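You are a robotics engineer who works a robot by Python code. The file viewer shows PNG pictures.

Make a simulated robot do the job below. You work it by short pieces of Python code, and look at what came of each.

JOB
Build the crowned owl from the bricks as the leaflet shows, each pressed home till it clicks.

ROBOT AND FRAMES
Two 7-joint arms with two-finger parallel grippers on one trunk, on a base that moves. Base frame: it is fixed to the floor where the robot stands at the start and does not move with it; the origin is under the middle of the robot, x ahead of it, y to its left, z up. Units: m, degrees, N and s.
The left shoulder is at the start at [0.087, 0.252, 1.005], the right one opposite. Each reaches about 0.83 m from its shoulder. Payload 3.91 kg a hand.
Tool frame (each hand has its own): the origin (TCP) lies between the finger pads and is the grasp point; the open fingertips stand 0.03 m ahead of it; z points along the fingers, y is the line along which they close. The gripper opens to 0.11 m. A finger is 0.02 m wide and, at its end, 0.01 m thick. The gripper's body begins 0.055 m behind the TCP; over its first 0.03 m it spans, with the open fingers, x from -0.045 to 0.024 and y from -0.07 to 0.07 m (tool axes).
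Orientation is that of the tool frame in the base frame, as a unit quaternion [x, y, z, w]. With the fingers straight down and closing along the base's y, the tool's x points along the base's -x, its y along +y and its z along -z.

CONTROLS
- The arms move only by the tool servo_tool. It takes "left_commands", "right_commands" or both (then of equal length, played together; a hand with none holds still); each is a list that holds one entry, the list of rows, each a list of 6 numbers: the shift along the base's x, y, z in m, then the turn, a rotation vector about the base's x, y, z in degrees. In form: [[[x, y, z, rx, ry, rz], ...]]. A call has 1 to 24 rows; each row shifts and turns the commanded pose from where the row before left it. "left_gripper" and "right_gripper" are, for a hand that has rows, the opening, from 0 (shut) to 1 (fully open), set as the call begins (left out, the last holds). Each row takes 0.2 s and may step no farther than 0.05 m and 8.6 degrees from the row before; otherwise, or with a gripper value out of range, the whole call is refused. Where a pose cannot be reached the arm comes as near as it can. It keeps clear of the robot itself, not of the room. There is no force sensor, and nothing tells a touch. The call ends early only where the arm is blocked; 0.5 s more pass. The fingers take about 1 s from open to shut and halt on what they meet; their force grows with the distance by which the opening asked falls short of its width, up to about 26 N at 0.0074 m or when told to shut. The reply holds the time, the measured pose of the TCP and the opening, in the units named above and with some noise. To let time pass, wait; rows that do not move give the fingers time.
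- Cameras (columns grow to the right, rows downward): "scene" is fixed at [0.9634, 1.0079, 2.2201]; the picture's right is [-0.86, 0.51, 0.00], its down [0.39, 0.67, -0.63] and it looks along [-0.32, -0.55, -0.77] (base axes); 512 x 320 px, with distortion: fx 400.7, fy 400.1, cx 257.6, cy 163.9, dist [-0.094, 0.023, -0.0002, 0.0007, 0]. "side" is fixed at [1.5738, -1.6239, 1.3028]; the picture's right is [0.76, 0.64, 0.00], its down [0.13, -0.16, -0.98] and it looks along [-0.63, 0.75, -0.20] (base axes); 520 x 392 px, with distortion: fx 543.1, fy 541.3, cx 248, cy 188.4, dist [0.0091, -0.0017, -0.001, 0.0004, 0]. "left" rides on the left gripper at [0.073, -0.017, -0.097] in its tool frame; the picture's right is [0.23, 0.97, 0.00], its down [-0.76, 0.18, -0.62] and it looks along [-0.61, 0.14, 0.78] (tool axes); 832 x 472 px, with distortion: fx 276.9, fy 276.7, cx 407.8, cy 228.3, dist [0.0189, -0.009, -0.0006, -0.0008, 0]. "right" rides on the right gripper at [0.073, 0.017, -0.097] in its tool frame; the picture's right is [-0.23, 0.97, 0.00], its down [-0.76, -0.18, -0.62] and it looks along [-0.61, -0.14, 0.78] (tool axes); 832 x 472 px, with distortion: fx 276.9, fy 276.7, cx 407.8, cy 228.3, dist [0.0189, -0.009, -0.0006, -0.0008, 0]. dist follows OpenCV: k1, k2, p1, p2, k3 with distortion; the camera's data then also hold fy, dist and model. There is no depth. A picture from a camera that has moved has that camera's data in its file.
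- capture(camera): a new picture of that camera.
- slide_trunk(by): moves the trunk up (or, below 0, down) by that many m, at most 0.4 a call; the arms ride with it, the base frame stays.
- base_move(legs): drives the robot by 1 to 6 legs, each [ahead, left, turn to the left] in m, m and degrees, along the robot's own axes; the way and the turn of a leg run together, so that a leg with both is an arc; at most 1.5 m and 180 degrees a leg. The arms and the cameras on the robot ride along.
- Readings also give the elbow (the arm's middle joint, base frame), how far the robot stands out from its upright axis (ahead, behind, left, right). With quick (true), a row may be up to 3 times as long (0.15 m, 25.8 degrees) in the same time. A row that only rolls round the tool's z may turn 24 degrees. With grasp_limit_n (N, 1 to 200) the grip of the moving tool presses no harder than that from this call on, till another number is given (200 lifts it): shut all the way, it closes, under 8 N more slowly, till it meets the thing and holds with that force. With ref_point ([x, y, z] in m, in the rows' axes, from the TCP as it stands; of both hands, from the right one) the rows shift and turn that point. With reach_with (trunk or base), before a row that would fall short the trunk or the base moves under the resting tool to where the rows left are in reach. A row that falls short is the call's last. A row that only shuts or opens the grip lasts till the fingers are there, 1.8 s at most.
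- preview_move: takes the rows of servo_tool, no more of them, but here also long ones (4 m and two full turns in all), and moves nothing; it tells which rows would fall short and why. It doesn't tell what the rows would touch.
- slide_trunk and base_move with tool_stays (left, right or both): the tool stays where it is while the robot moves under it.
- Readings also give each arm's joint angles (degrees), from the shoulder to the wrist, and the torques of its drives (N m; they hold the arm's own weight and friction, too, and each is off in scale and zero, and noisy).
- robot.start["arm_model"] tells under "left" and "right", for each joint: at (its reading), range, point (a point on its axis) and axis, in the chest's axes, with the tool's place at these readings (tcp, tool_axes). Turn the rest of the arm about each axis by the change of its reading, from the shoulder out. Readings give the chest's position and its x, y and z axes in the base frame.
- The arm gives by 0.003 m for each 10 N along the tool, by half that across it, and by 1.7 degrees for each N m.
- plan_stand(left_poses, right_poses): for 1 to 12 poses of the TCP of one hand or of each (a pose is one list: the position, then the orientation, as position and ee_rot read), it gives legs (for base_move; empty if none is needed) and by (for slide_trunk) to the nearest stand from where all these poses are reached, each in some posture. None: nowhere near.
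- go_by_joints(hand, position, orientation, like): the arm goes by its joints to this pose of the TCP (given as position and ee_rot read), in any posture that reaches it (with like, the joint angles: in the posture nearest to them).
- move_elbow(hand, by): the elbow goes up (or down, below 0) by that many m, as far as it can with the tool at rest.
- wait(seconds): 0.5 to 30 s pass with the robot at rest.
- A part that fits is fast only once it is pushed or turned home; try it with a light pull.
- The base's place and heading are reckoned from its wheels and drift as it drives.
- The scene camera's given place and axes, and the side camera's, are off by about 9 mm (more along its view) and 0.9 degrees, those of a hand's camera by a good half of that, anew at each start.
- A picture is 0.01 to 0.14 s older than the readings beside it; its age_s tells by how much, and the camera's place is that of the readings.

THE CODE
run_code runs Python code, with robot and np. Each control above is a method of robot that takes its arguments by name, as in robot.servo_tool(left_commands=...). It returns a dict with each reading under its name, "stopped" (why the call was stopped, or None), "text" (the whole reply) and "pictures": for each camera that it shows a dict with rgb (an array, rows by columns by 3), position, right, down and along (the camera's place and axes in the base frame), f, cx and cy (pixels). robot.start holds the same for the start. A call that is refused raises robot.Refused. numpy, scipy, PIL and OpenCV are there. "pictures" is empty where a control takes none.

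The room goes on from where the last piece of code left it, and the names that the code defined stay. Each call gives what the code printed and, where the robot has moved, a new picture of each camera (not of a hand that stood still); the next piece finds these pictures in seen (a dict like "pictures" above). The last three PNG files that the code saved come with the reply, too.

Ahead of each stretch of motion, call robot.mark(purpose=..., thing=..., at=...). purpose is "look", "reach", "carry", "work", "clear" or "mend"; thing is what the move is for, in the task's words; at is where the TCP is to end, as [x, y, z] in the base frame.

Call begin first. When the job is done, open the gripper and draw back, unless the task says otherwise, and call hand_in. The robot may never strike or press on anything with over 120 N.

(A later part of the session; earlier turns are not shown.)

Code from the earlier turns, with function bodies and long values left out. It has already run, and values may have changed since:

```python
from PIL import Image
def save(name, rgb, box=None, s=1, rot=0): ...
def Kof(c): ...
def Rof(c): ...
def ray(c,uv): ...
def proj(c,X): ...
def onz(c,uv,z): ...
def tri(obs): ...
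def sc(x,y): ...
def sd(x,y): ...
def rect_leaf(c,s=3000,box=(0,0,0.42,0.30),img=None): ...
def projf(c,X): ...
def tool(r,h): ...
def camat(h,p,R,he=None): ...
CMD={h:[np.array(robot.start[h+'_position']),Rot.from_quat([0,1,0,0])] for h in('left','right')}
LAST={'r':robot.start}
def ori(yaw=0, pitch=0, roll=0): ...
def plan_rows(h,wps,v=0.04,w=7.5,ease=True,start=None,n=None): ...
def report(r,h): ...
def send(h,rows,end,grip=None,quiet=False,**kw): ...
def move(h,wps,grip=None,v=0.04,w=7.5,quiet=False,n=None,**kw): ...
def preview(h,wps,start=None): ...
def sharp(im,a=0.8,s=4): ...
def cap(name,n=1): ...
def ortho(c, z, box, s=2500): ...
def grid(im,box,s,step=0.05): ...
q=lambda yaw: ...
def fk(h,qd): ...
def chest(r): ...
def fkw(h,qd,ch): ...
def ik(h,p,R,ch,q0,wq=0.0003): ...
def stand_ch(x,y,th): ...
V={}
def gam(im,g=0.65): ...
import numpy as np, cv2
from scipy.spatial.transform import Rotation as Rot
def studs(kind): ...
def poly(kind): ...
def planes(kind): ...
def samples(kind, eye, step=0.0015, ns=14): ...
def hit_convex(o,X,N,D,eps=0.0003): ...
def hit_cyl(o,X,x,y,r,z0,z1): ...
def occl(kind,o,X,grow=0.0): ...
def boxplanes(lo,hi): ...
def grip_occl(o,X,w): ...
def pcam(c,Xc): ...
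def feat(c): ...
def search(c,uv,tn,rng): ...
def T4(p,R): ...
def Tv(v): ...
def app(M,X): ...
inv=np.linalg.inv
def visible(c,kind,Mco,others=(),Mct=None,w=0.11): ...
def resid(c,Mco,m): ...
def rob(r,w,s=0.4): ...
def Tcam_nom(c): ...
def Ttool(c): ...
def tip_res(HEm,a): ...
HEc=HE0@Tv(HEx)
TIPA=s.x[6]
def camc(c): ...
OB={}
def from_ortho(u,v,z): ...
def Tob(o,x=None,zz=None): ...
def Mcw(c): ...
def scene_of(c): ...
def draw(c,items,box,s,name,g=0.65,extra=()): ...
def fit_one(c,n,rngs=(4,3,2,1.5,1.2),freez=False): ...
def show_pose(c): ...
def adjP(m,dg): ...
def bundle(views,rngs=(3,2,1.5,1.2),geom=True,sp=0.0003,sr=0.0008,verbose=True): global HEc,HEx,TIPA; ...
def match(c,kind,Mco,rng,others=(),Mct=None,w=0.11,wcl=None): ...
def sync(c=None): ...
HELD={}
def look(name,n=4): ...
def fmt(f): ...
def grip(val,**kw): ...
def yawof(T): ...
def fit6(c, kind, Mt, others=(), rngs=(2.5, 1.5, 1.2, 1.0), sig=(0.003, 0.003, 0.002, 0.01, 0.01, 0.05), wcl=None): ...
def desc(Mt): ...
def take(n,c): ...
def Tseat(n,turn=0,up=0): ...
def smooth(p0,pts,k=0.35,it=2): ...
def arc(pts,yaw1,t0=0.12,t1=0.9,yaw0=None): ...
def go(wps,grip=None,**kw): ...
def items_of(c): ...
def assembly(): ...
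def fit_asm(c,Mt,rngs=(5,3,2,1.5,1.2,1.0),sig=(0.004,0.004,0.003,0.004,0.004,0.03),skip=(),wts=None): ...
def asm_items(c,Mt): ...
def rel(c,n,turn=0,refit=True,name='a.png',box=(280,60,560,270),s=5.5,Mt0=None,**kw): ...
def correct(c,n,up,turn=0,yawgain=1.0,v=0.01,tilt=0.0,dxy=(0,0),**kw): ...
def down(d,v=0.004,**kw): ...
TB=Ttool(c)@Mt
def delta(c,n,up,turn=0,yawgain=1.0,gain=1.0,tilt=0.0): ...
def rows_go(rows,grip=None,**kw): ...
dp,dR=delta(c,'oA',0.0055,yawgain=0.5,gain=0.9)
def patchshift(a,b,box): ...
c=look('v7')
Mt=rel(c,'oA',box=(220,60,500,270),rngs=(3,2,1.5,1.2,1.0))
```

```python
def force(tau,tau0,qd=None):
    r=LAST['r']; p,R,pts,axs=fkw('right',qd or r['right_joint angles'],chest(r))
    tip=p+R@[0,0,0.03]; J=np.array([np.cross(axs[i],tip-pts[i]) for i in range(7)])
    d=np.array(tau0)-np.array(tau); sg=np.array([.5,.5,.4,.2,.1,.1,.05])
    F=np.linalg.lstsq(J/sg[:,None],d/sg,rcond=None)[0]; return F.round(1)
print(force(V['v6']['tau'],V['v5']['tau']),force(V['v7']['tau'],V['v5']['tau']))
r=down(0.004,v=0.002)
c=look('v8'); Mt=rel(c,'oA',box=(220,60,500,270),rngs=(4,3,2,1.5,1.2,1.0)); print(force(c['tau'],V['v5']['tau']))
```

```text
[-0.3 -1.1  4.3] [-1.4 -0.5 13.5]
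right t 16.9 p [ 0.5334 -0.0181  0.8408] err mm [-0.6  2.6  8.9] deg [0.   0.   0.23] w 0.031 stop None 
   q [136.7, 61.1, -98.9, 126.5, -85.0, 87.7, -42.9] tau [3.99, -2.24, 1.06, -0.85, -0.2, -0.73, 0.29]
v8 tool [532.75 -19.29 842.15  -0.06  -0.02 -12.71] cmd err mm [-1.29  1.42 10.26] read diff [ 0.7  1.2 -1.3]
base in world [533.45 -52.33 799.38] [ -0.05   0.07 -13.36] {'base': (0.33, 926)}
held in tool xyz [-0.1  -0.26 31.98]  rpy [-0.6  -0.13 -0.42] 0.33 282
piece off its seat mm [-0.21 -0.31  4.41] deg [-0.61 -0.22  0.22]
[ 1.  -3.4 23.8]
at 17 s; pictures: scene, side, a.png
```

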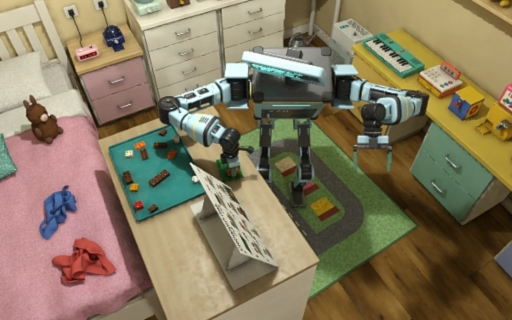

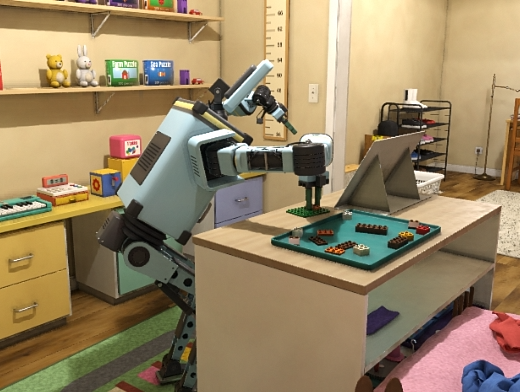

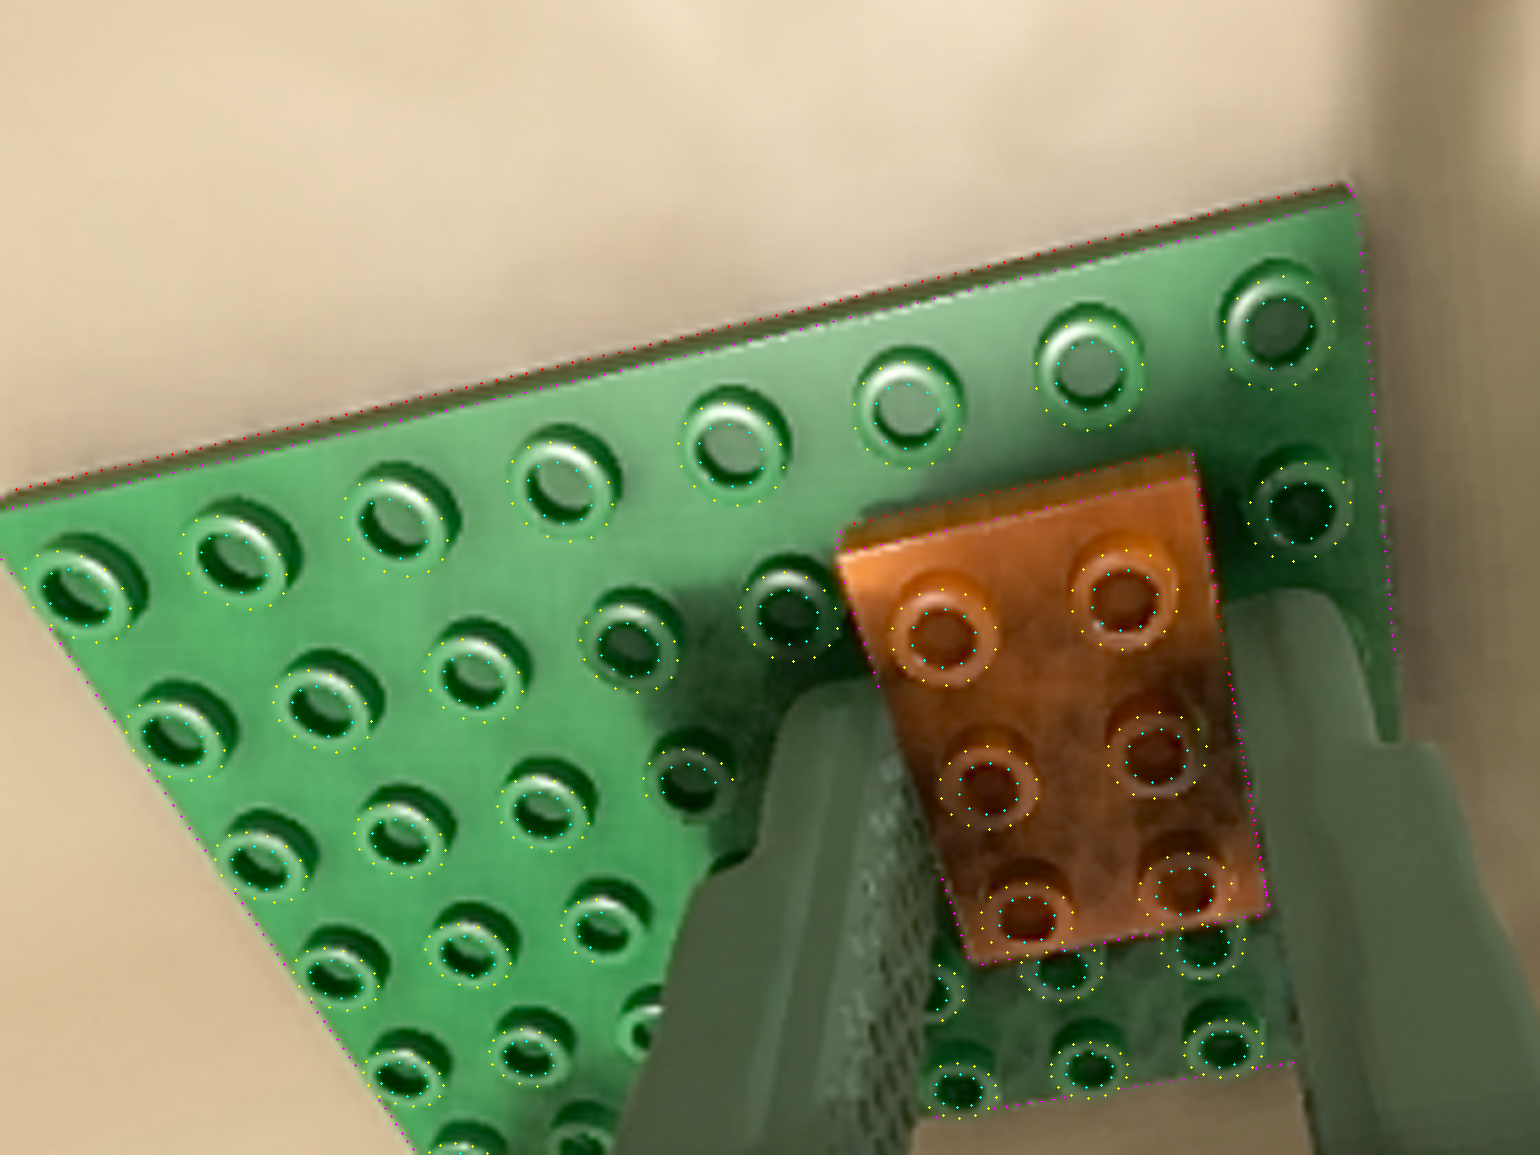

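```python
r=down(0.004,v=0.002)
c=look('v9'); Mt=rel(c,'oA',box=(220,60,500,270),rngs=(4,3,2,1.5,1.2,1.0)); print(force(c['tau'],V['v5']['tau']))
```

```text
right t 17.9 p [ 0.5334 -0.0182  0.8407] err mm [-0.6  2.5 12.8] deg [ 0.11 -0.01  0.23] w 0.031 stop None 
   q [136.6, 61.1, -98.8, 126.4, -85.0, 87.7, -42.9] tau [1.15, -2.36, -0.97, -0.41, -0.21, -1.14, 0.25]
v9 tool [532.79 -19.27 842.17  -0.05  -0.04 -12.72] cmd err mm [-1.25  1.44 14.28] read diff [ 0.6  1.1 -1.5]
base in world [533.51 -52.32 799.4 ] [ -0.05   0.06 -13.36] {'base': (0.33, 927)}
held in tool xyz [-0.09 -0.25 31.96]  rpy [-0.64 -0.14 -0.42] 0.33 282
piece off its seat mm [-0.23 -0.3   4.43] deg [-0.63 -0.25  0.22]
[ 2.2 -4.9 32.2]
at 18 s; pictures: scene, side, a.png
```

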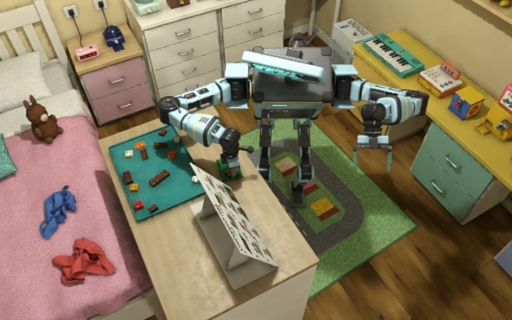

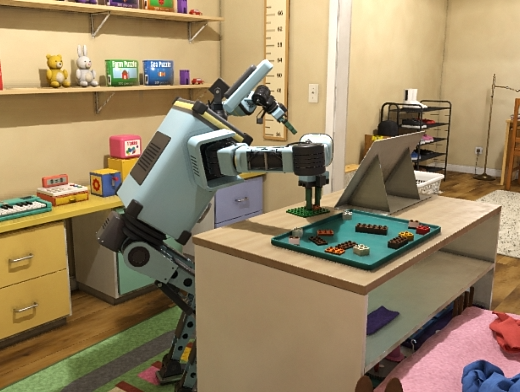

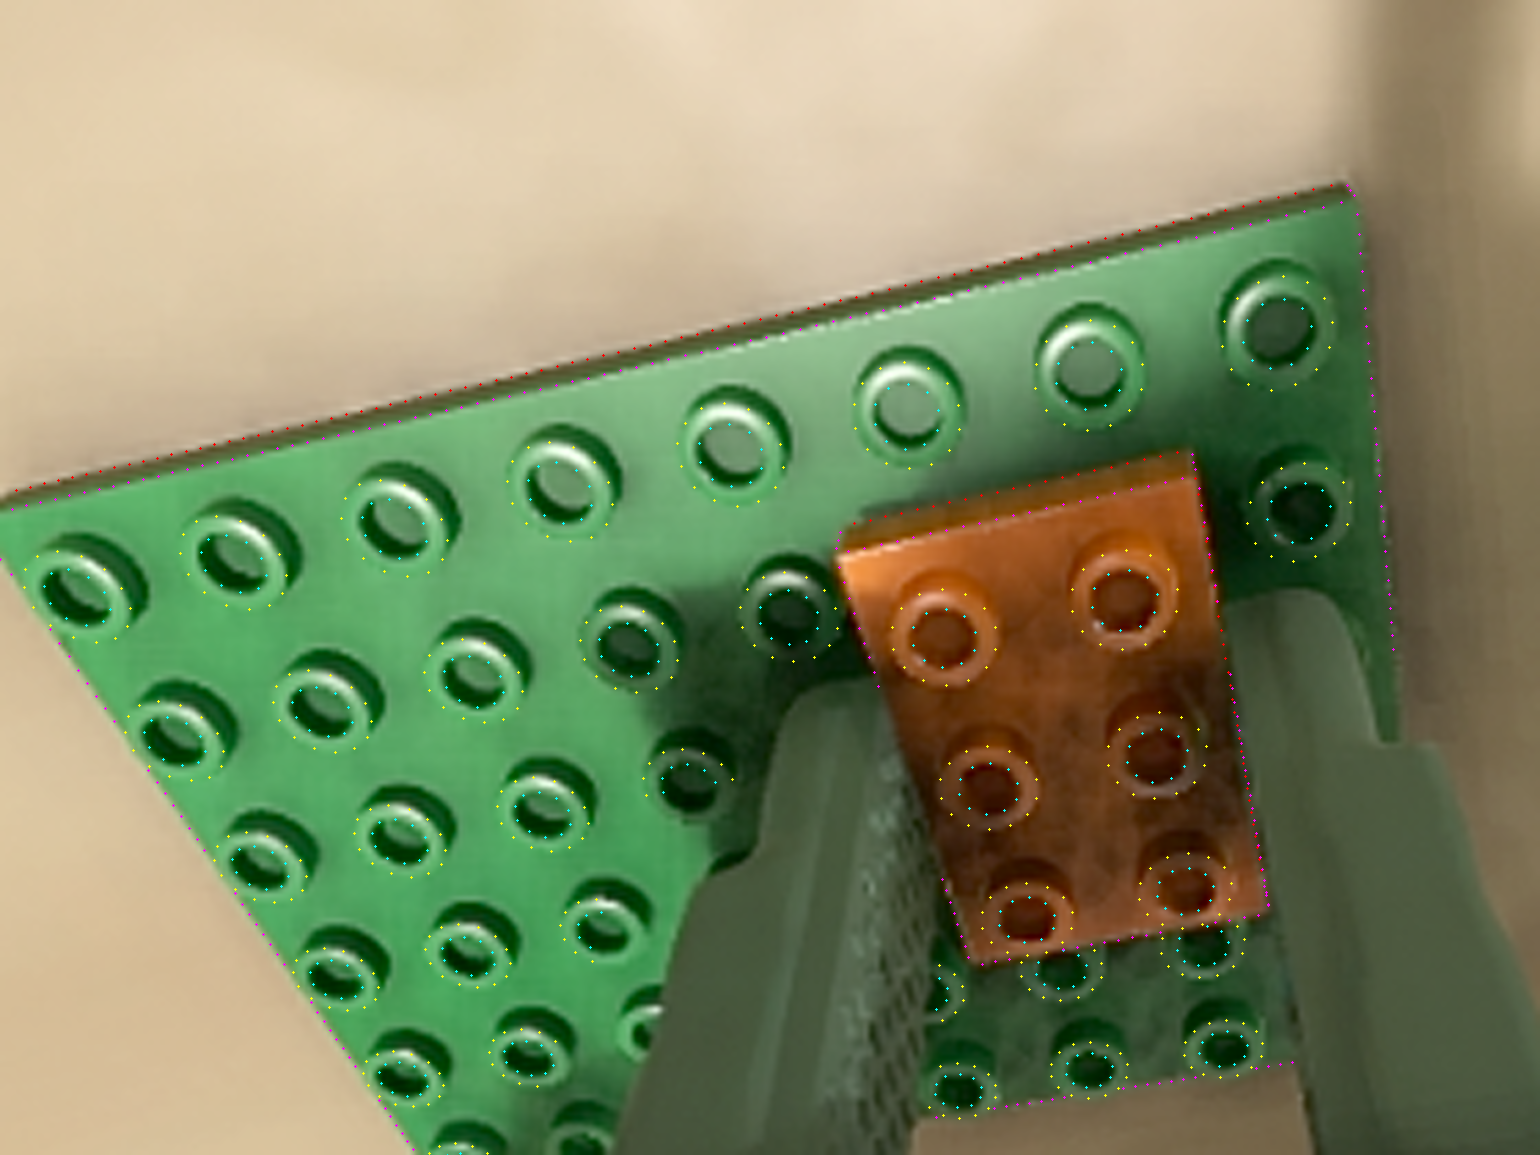

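```python
c2=V['v2']; c0=V['v0']
def tipdraw(c,w,box,s,z=0.03):
    im=gam(c['rgb'],0.5)[box[1]:box[3],box[0]:box[2]]; im=cv2.resize(im,None,fx=s,fy=s,interpolation=cv2.INTER_CUBIC)
    for zz,col in((0.03,(255,0,0)),(0.0323,(0,0,255))):
        X=np.array([(TIPA,-w/2,zz),(-TIPA,-w/2,zz),(TIPA,w/2,zz),(-TIPA,w/2,zz)])
        for u,v in (pcam(c,app(inv(HEc),X))-box[:2]+.5)*s-.5: cv2.circle(im,(int(round(u)),int(round(v))),2,col,-1)
    return im
Image.fromarray(np.hstack([tipdraw(c2,0.0556,(335,165,385,230),14),tipdraw(c2,0.0556,(450,145,500,210),14)])).save('a.png')
Image.fromarray(tipdraw(V['v9'],0.031,(350,135,490,245),11)).save('b.png')
D2=cap('side',10); save('c.png',D2['rgb'],(280,175,340,225),20)
```

```text
at 18 s; pictures: a.png, b.png, c.png
```

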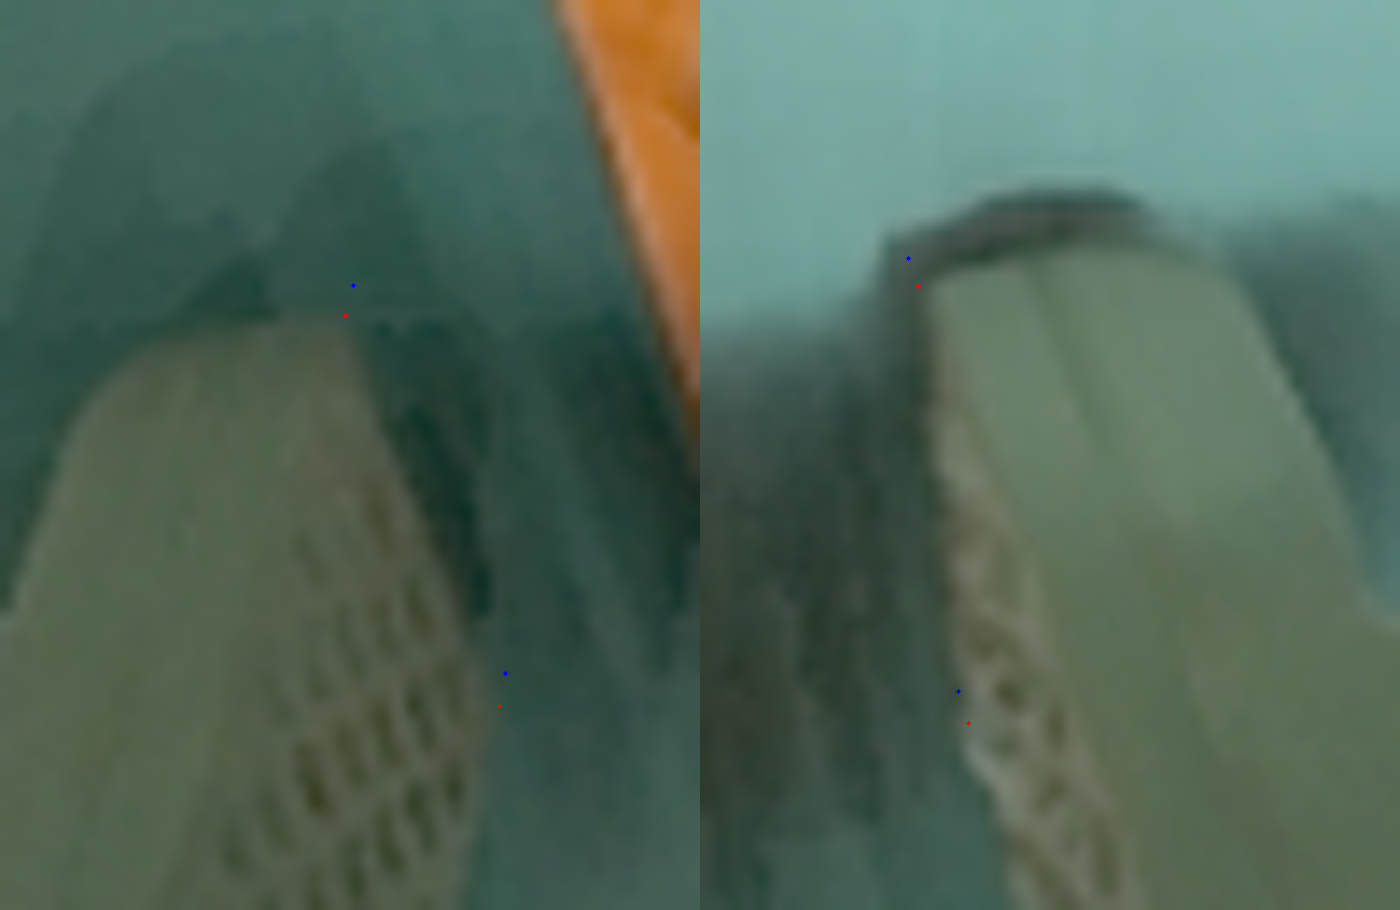

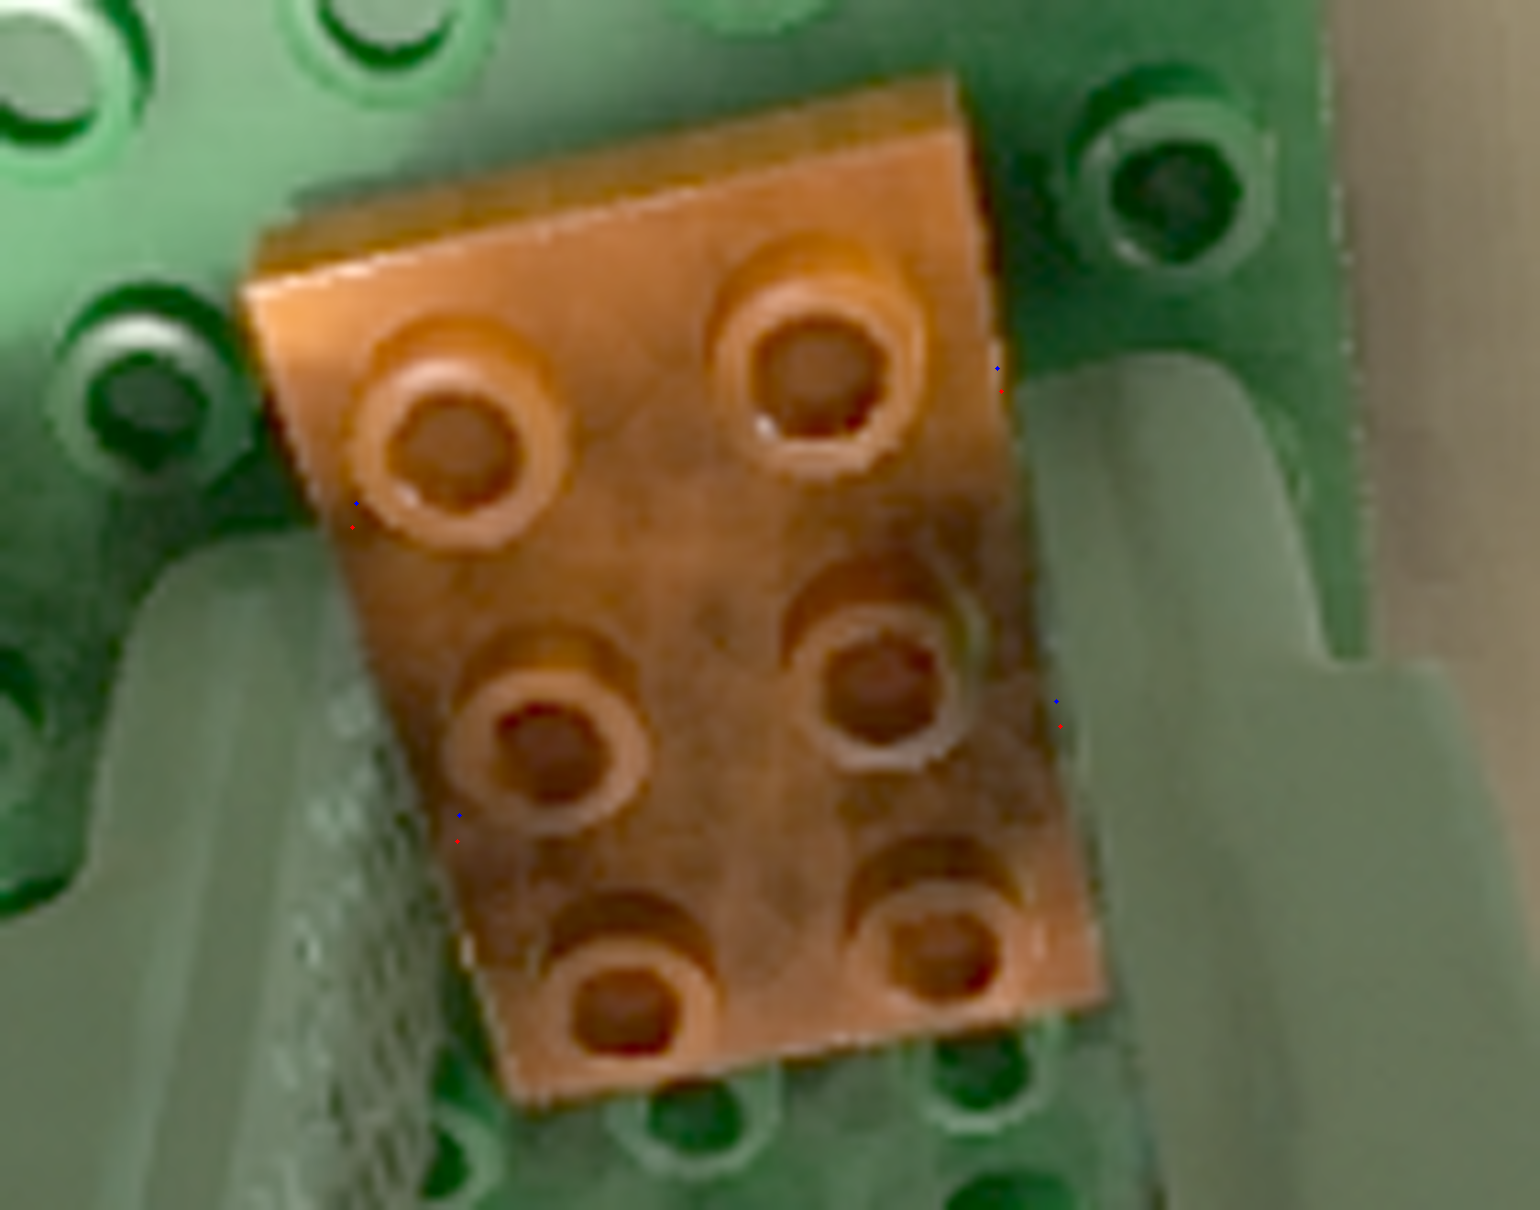

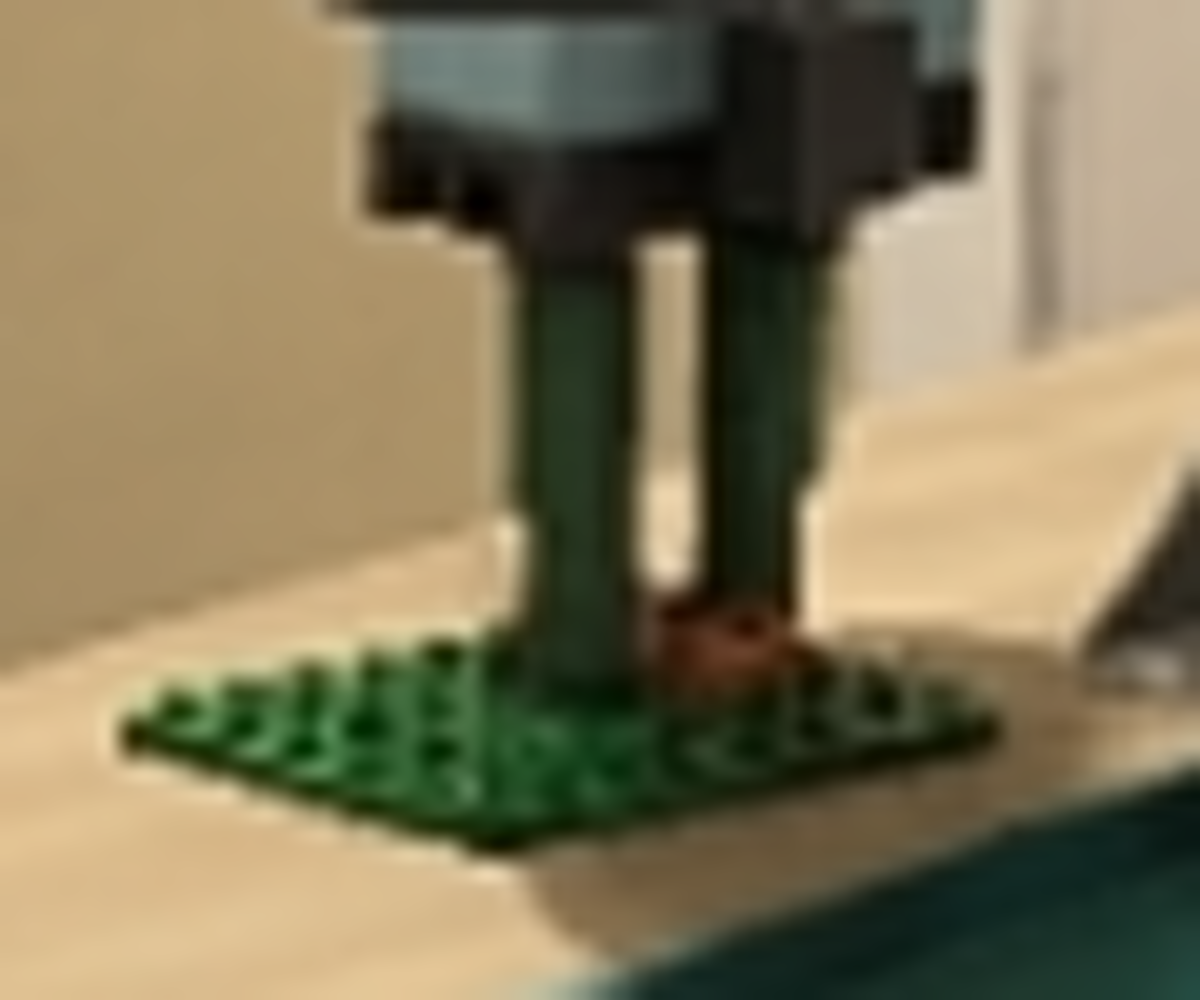

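```python
r=down(0.006,v=0.002)
c=look('v10'); Mt=rel(c,'oA',box=(220,60,500,270),rngs=(4,3,2,1.5,1.2,1.0)); print(force(c['tau'],V['v5']['tau']))
```

```text
right t 19.0 p [ 0.5333 -0.0182  0.8407] err mm [-0.7  2.5 18.8] deg [ 0.1  -0.13  0.23] w 0.031 stop None 
   q [136.4, 61.1, -98.7, 126.3, -85.1, 87.7, -43.0] tau [-3.1, -3.09, -4.71, -0.09, -0.29, -1.57, 0.24]
v10 tool [532.72 -19.33 842.08  -0.02  -0.06 -12.72] cmd err mm [-1.32  1.38 20.2 ] read diff [ 0.6  1.1 -1.4]
base in world [533.45 -52.35 799.36] [ -0.05   0.07 -13.35] {'base': (0.33, 925)}
held in tool xyz [-0.08 -0.24 31.96]  rpy [-0.65 -0.11 -0.42] 0.33 281
piece off its seat mm [-0.22 -0.3   4.39] deg [-0.61 -0.24  0.22]
[ 3.  -6.7 45.8]
at 19 s; pictures: scene, side, a.png
```

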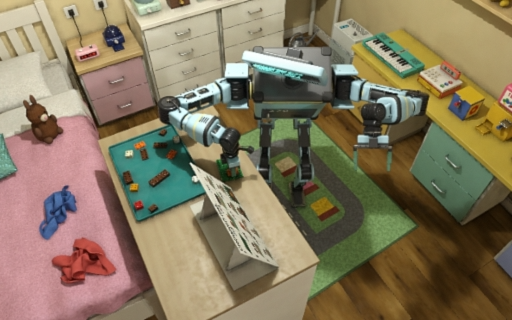

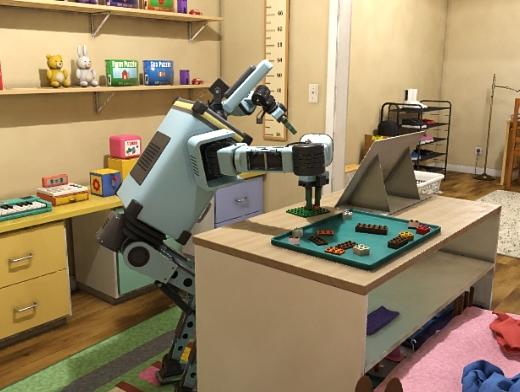

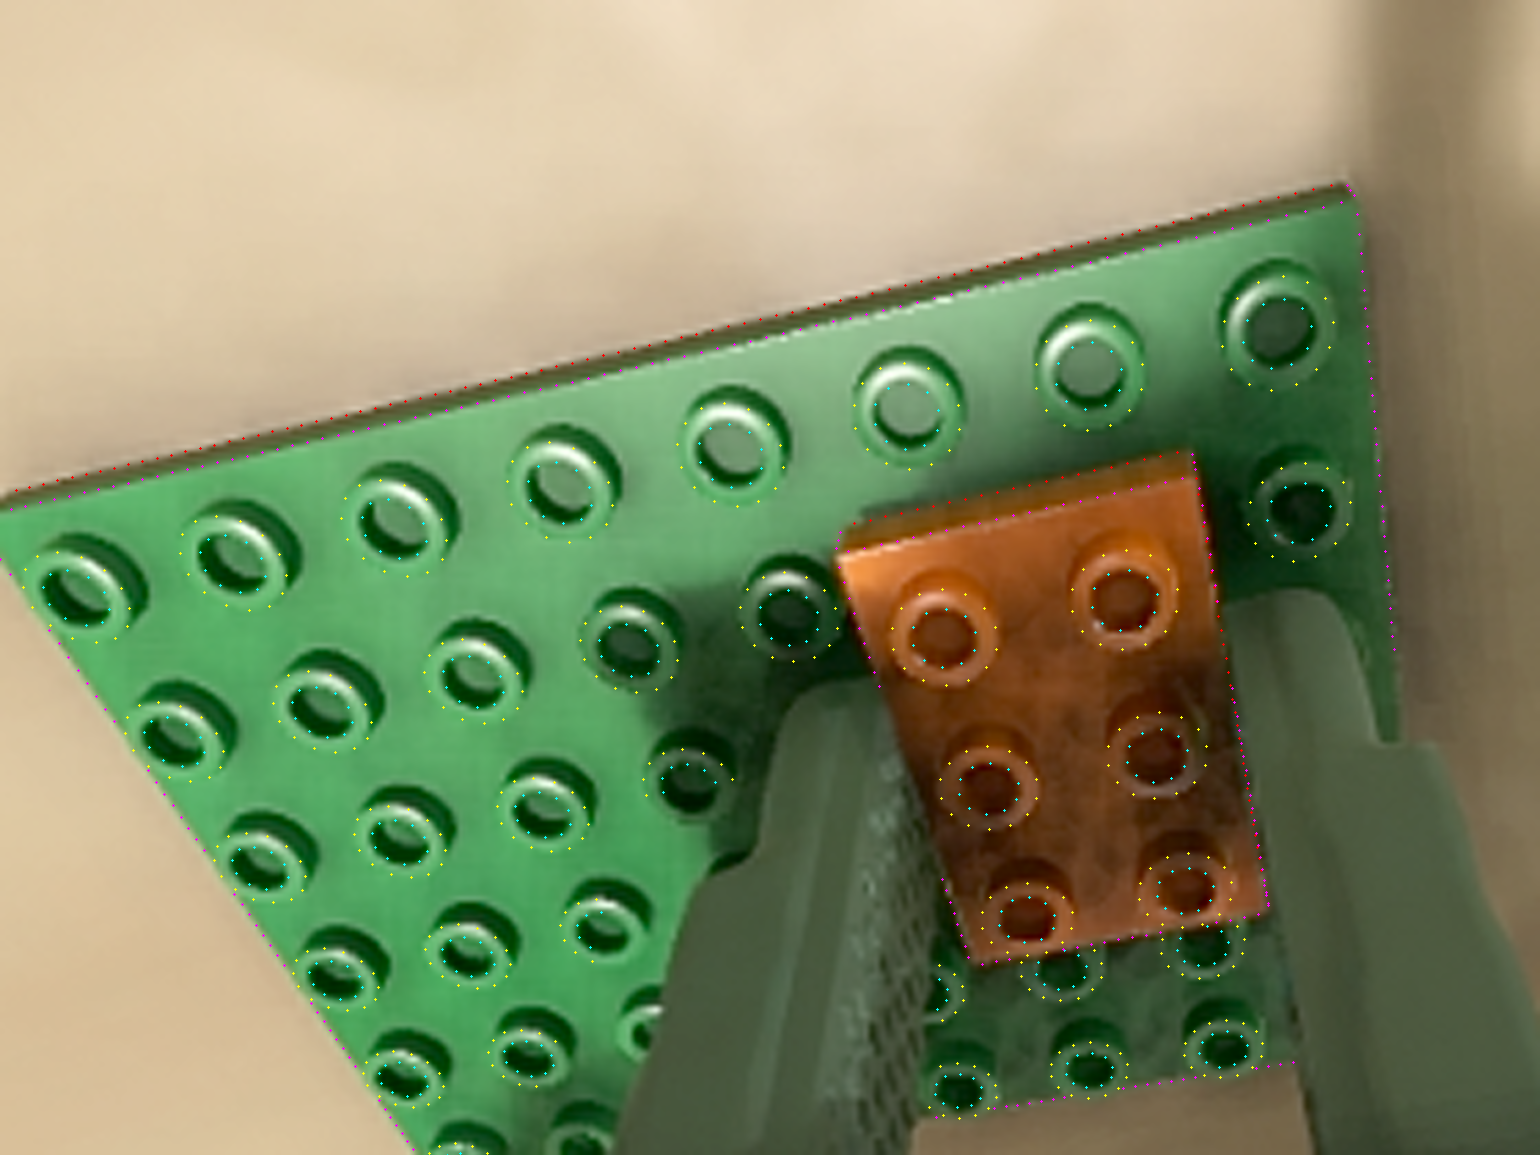

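```python
r=move('right',[(CMD['right'][0]+[0,0,0.0205],None)],v=0.008)
c=look('v11'); Mt=rel(c,'oA',box=(220,60,500,270),rngs=(4,3,2,1.5,1.2,1.0),name=None); print(force(c['tau'],V['v5']['tau']))
r=grip(0.037/0.11)
c=look('v12'); 
def free_piece(c,n,turn,E0,rngs=(5,4,3,2,1.5,1.2,1.0),name='a.png',box=(280,60,560,270),s=5.5,sig=(0.003,0.003,0.004,0.03,0.03,0.05),Mt0=None,arngs=(4,3,2,1.5,1.2,1.0)):
    # a let-go piece against the assembly, in one picture
    Mt0=inv(Ttool(c))@TB if Mt0 is None else Mt0
    had=HELD.get(n); HELD[n]=Mt0@Tseat(n,turn)@E0
    Mt,info=fit_asm(c,Mt0,rngs=arngs); c['Mt']=Mt
    f=fit6(c,OB[n]['k'],Mt@Tseat(n,turn)@E0,[(k,inv(HEc)@Mt@T) for _,k,T in assembly()],rngs=rngs,sig=sig); HELD[n]=f[0]
    E=inv(Mt@Tseat(n,turn))@f[0]; c['E']=E; W=Ttool(c)@Mt
    print('base in world',(W[:3,3]*1e3).round(2),Rot.from_matrix(W[:3,:3]).as_euler('xyz',degrees=True).round(2),info)
    print('piece',desc(f[0]),'| off its seat mm',(E[:3,3]*1e3).round(2),'deg',Rot.from_matrix(E[:3,:3]).as_euler('xyz',degrees=True).round(2),round(f[1],2),f[2])
    if name: draw(c,asm_items(c,Mt),box,s,name)
    return E
E=free_piece(c,'oA',0,T4([0,0,0.003],np.eye(3)))
```

```text
right t 20.1 p [ 0.5333 -0.0183  0.8409] err mm [-0.7  2.4 -1.5] deg [-0.1   0.13 -0.12] w 0.031 stop None 
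   q [136.3, 61.3, -98.2, 126.7, -84.9, 88.0, -42.4] tau [11.82, -1.27, 7.19, -1.26, -0.04, 0.14, -0.03]
v11 tool [532.39 -19.46 842.06  -0.07   0.13 -13.08] cmd err mm [-1.65  1.25 -0.32] read diff [ 0.9  1.2 -1.2]
base in world [532.96 -52.35 799.15] [ -0.04   0.09 -13.54] {'base': (0.34, 921)}
held in tool xyz [-0.11 -0.28 31.99]  rpy [-0.7  -0.13 -0.42] 0.34 282
piece off its seat mm [-0.23 -0.48  4.54] deg [-0.73 -0.09  0.04]
[-0.5  0.3 -0.2]
right t 20.7 p [ 0.5334 -0.0184  0.8411] err mm [-0.6  2.3 -1.3] deg [-0.11  0.01 -0.12] w 0.0367 stop None 
   q [136.3, 61.3, -98.2, 126.7, -84.9, 88.0, -42.5] tau [12.55, -0.91, 7.11, -1.06, 0.02, 0.02, -0.01]
v12 tool [532.53 -19.63 842.28  -0.07   0.11 -13.04] cmd err mm [-1.51  1.09 -0.1 ] read diff [ 0.9  1.2 -1.2]
base in world [533.02 -53.19 799.17] [ -0.02   0.08 -13.72] {'base': (0.33, 923)}
piece in tool xyz [-0.09 -0.23 32.32]  rpy [ 0.05  0.11 -0.67] | off its seat mm [-0.42  0.22  4.39] deg [0.01 0.14 0.01] 0.24 298
at 21 s; pictures: scene, right, side, a.png
```

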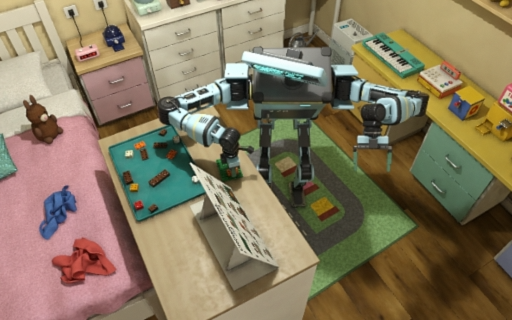

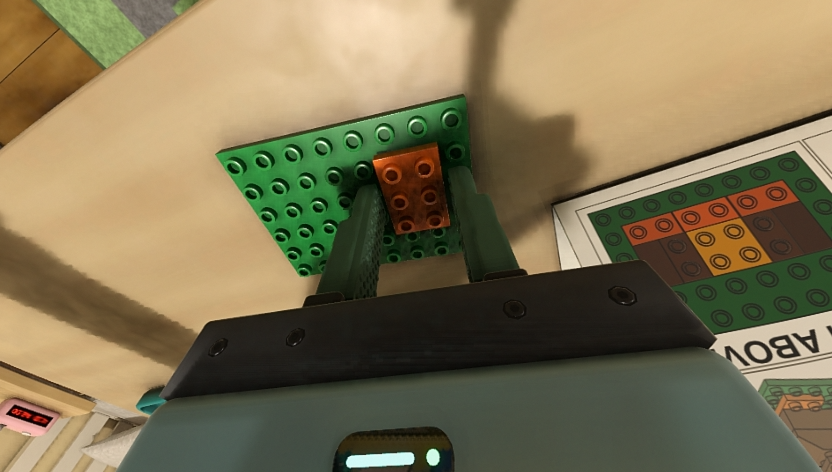

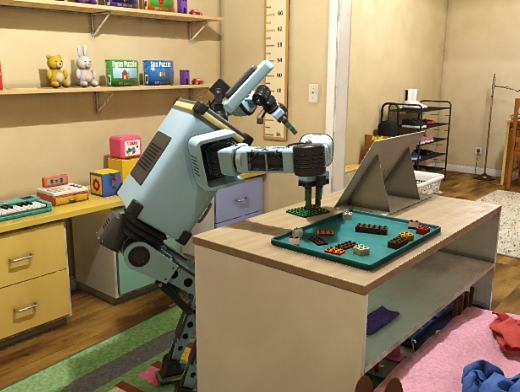

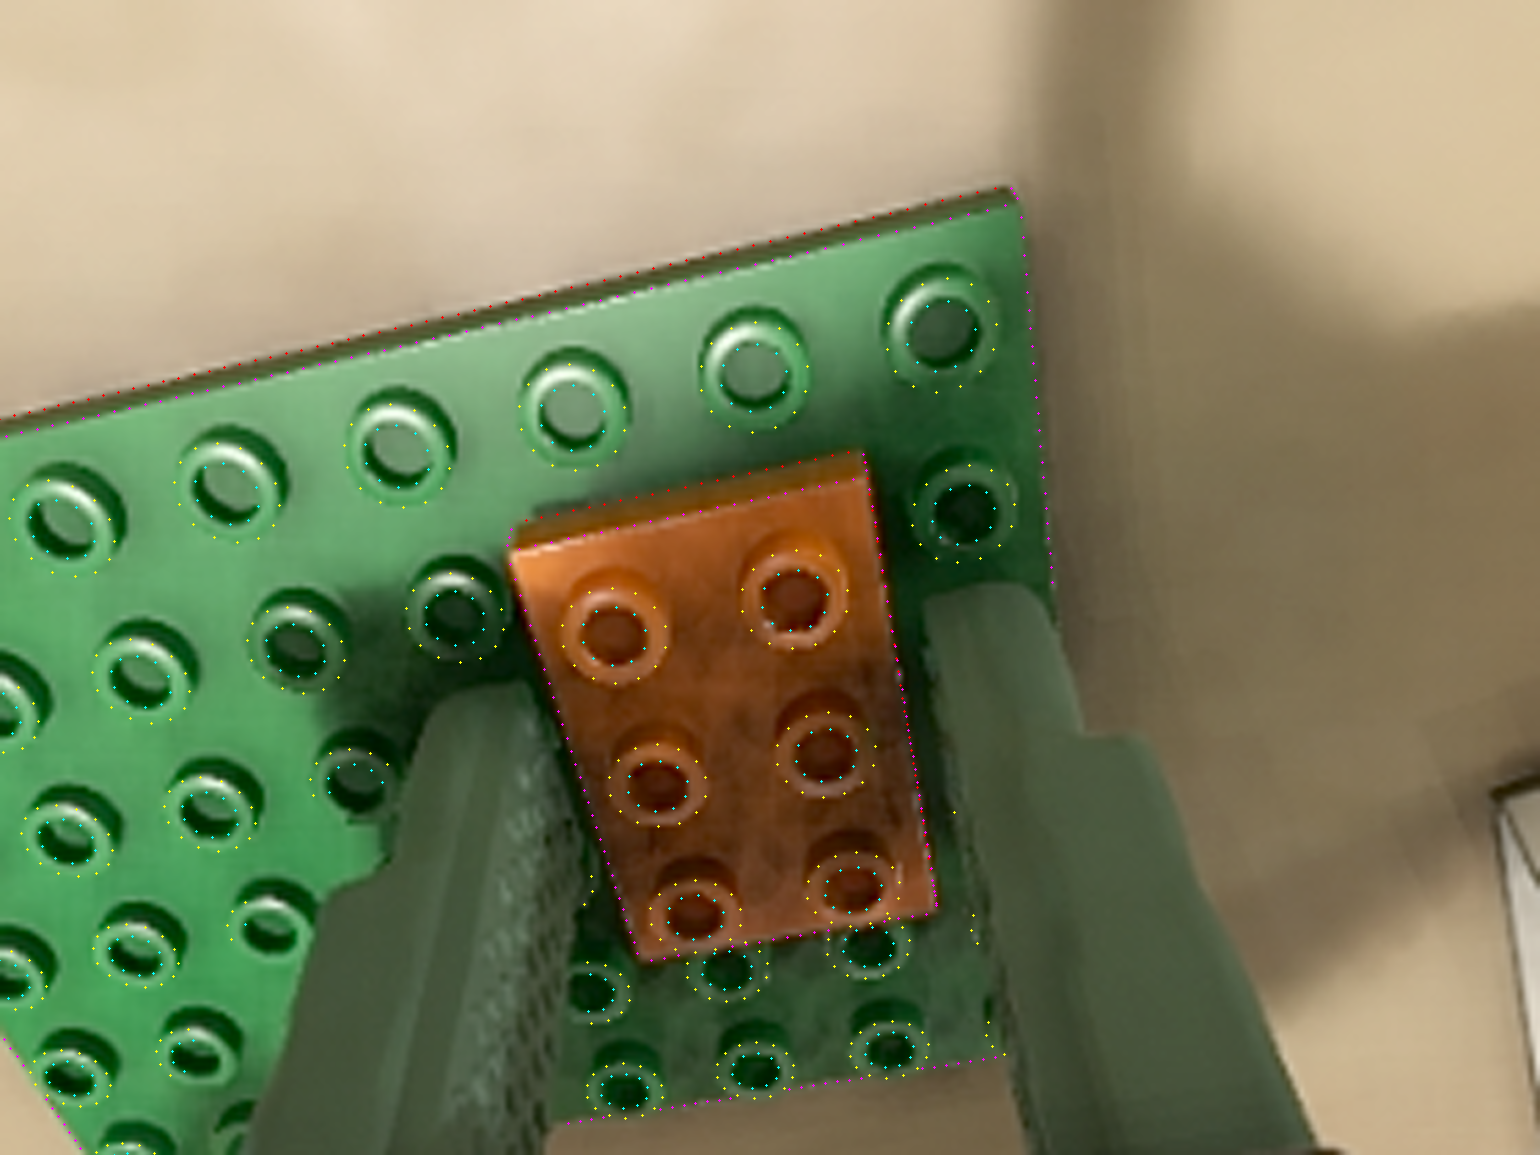

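```python
print('base patch',patchshift(V['v11'],V['v12'],(240,120,340,200)),'leaflet patch',patchshift(V['v11'],V['v12'],(560,170,680,250)))
TB=Ttool(c)@c['Mt']; Hp=HELD.pop('oA')
r=move('right',[(CMD['right'][0]+[0,0,0.0135],None)],v=0.007)
r=grip(0.004/0.11)
c=look('v13'); E=free_piece(c,'oA',0,E); HELD.pop('oA'); tau0=c['tau']
r=down(0.010,v=0.002)
c=look('v14'); E=free_piece(c,'oA',0,T4([0,0,0.003],np.eye(3)),name='b.png'); HELD.pop('oA'); print(force(c['tau'],tau0))
```

```text
base patch [-0.93 -0.05] leaflet patch [ 0.01 -0.12]
right t 21.5 p [ 0.5332 -0.0198  0.8546] err mm [-0.8  0.9 -1.3] deg [-0.1   0.13 -0.12] w 0.0367 stop None 
   q [137.5, 61.3, -96.9, 126.5, -83.0, 89.5, -42.6] tau [12.43, -1.61, 7.5, -1.49, 0.11, 0.11, -0.01]
right t 22.5 p [ 0.5332 -0.0198  0.8548] err mm [-0.8  0.9 -1.1] deg [-0.1   0.13 -0.12] w 0.0035 stop None 
   q [137.5, 61.3, -96.9, 126.5, -83.0, 89.6, -42.6] tau [11.78, -0.9, 7.36, -1.25, 0.01, 0.03, 0.01]
v13 tool [532.3  -19.75 856.21  -0.08   0.02 -13.01] cmd err mm [-1.74  0.96  0.32] read diff [ 0.9 -0.1 -1.4]
base in world [532.68 -53.34 799.03] [ -0.05   0.03 -13.67] {'base': (0.34, 1026)}
piece in tool xyz [ 0.04 -0.15 46.13]  rpy [ 0.05 -0.3  -0.47] | off its seat mm [-0.36  0.32  4.67] deg [ 0.02 -0.31  0.2 ] 0.22 147
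right t 24.1 p [ 0.5331 -0.0207  0.8506] err mm [-0.9  0.   4.7] deg [ 0.    0.   -0.12] w 0.0035 stop None 
   q [136.7, 61.3, -97.0, 126.5, -83.9, 89.1, -42.6] tau [7.24, -1.23, 3.48, -0.73, -0.2, -0.52, 0.06]
v14 tool [533.89 -20.13 850.09   0.11  -0.1  -13.14] cmd err mm [-0.15  0.58  4.21] read diff [-0.8 -0.6  0.5]
base in world [532.93 -53.52 797.6 ] [ -0.15   0.1  -13.87] {'base': (0.52, 886)}
piece in tool xyz [ 0.1  -0.29 41.78]  rpy [-0.29 -0.27 -0.73] | off its seat mm [0.89 0.41 4.37] deg [-0.03 -0.47 -0.  ] 0.24 145
[ 0.8 -2.4 14.8]
at 24 s; pictures: scene, right, side, a.png, b.png
```

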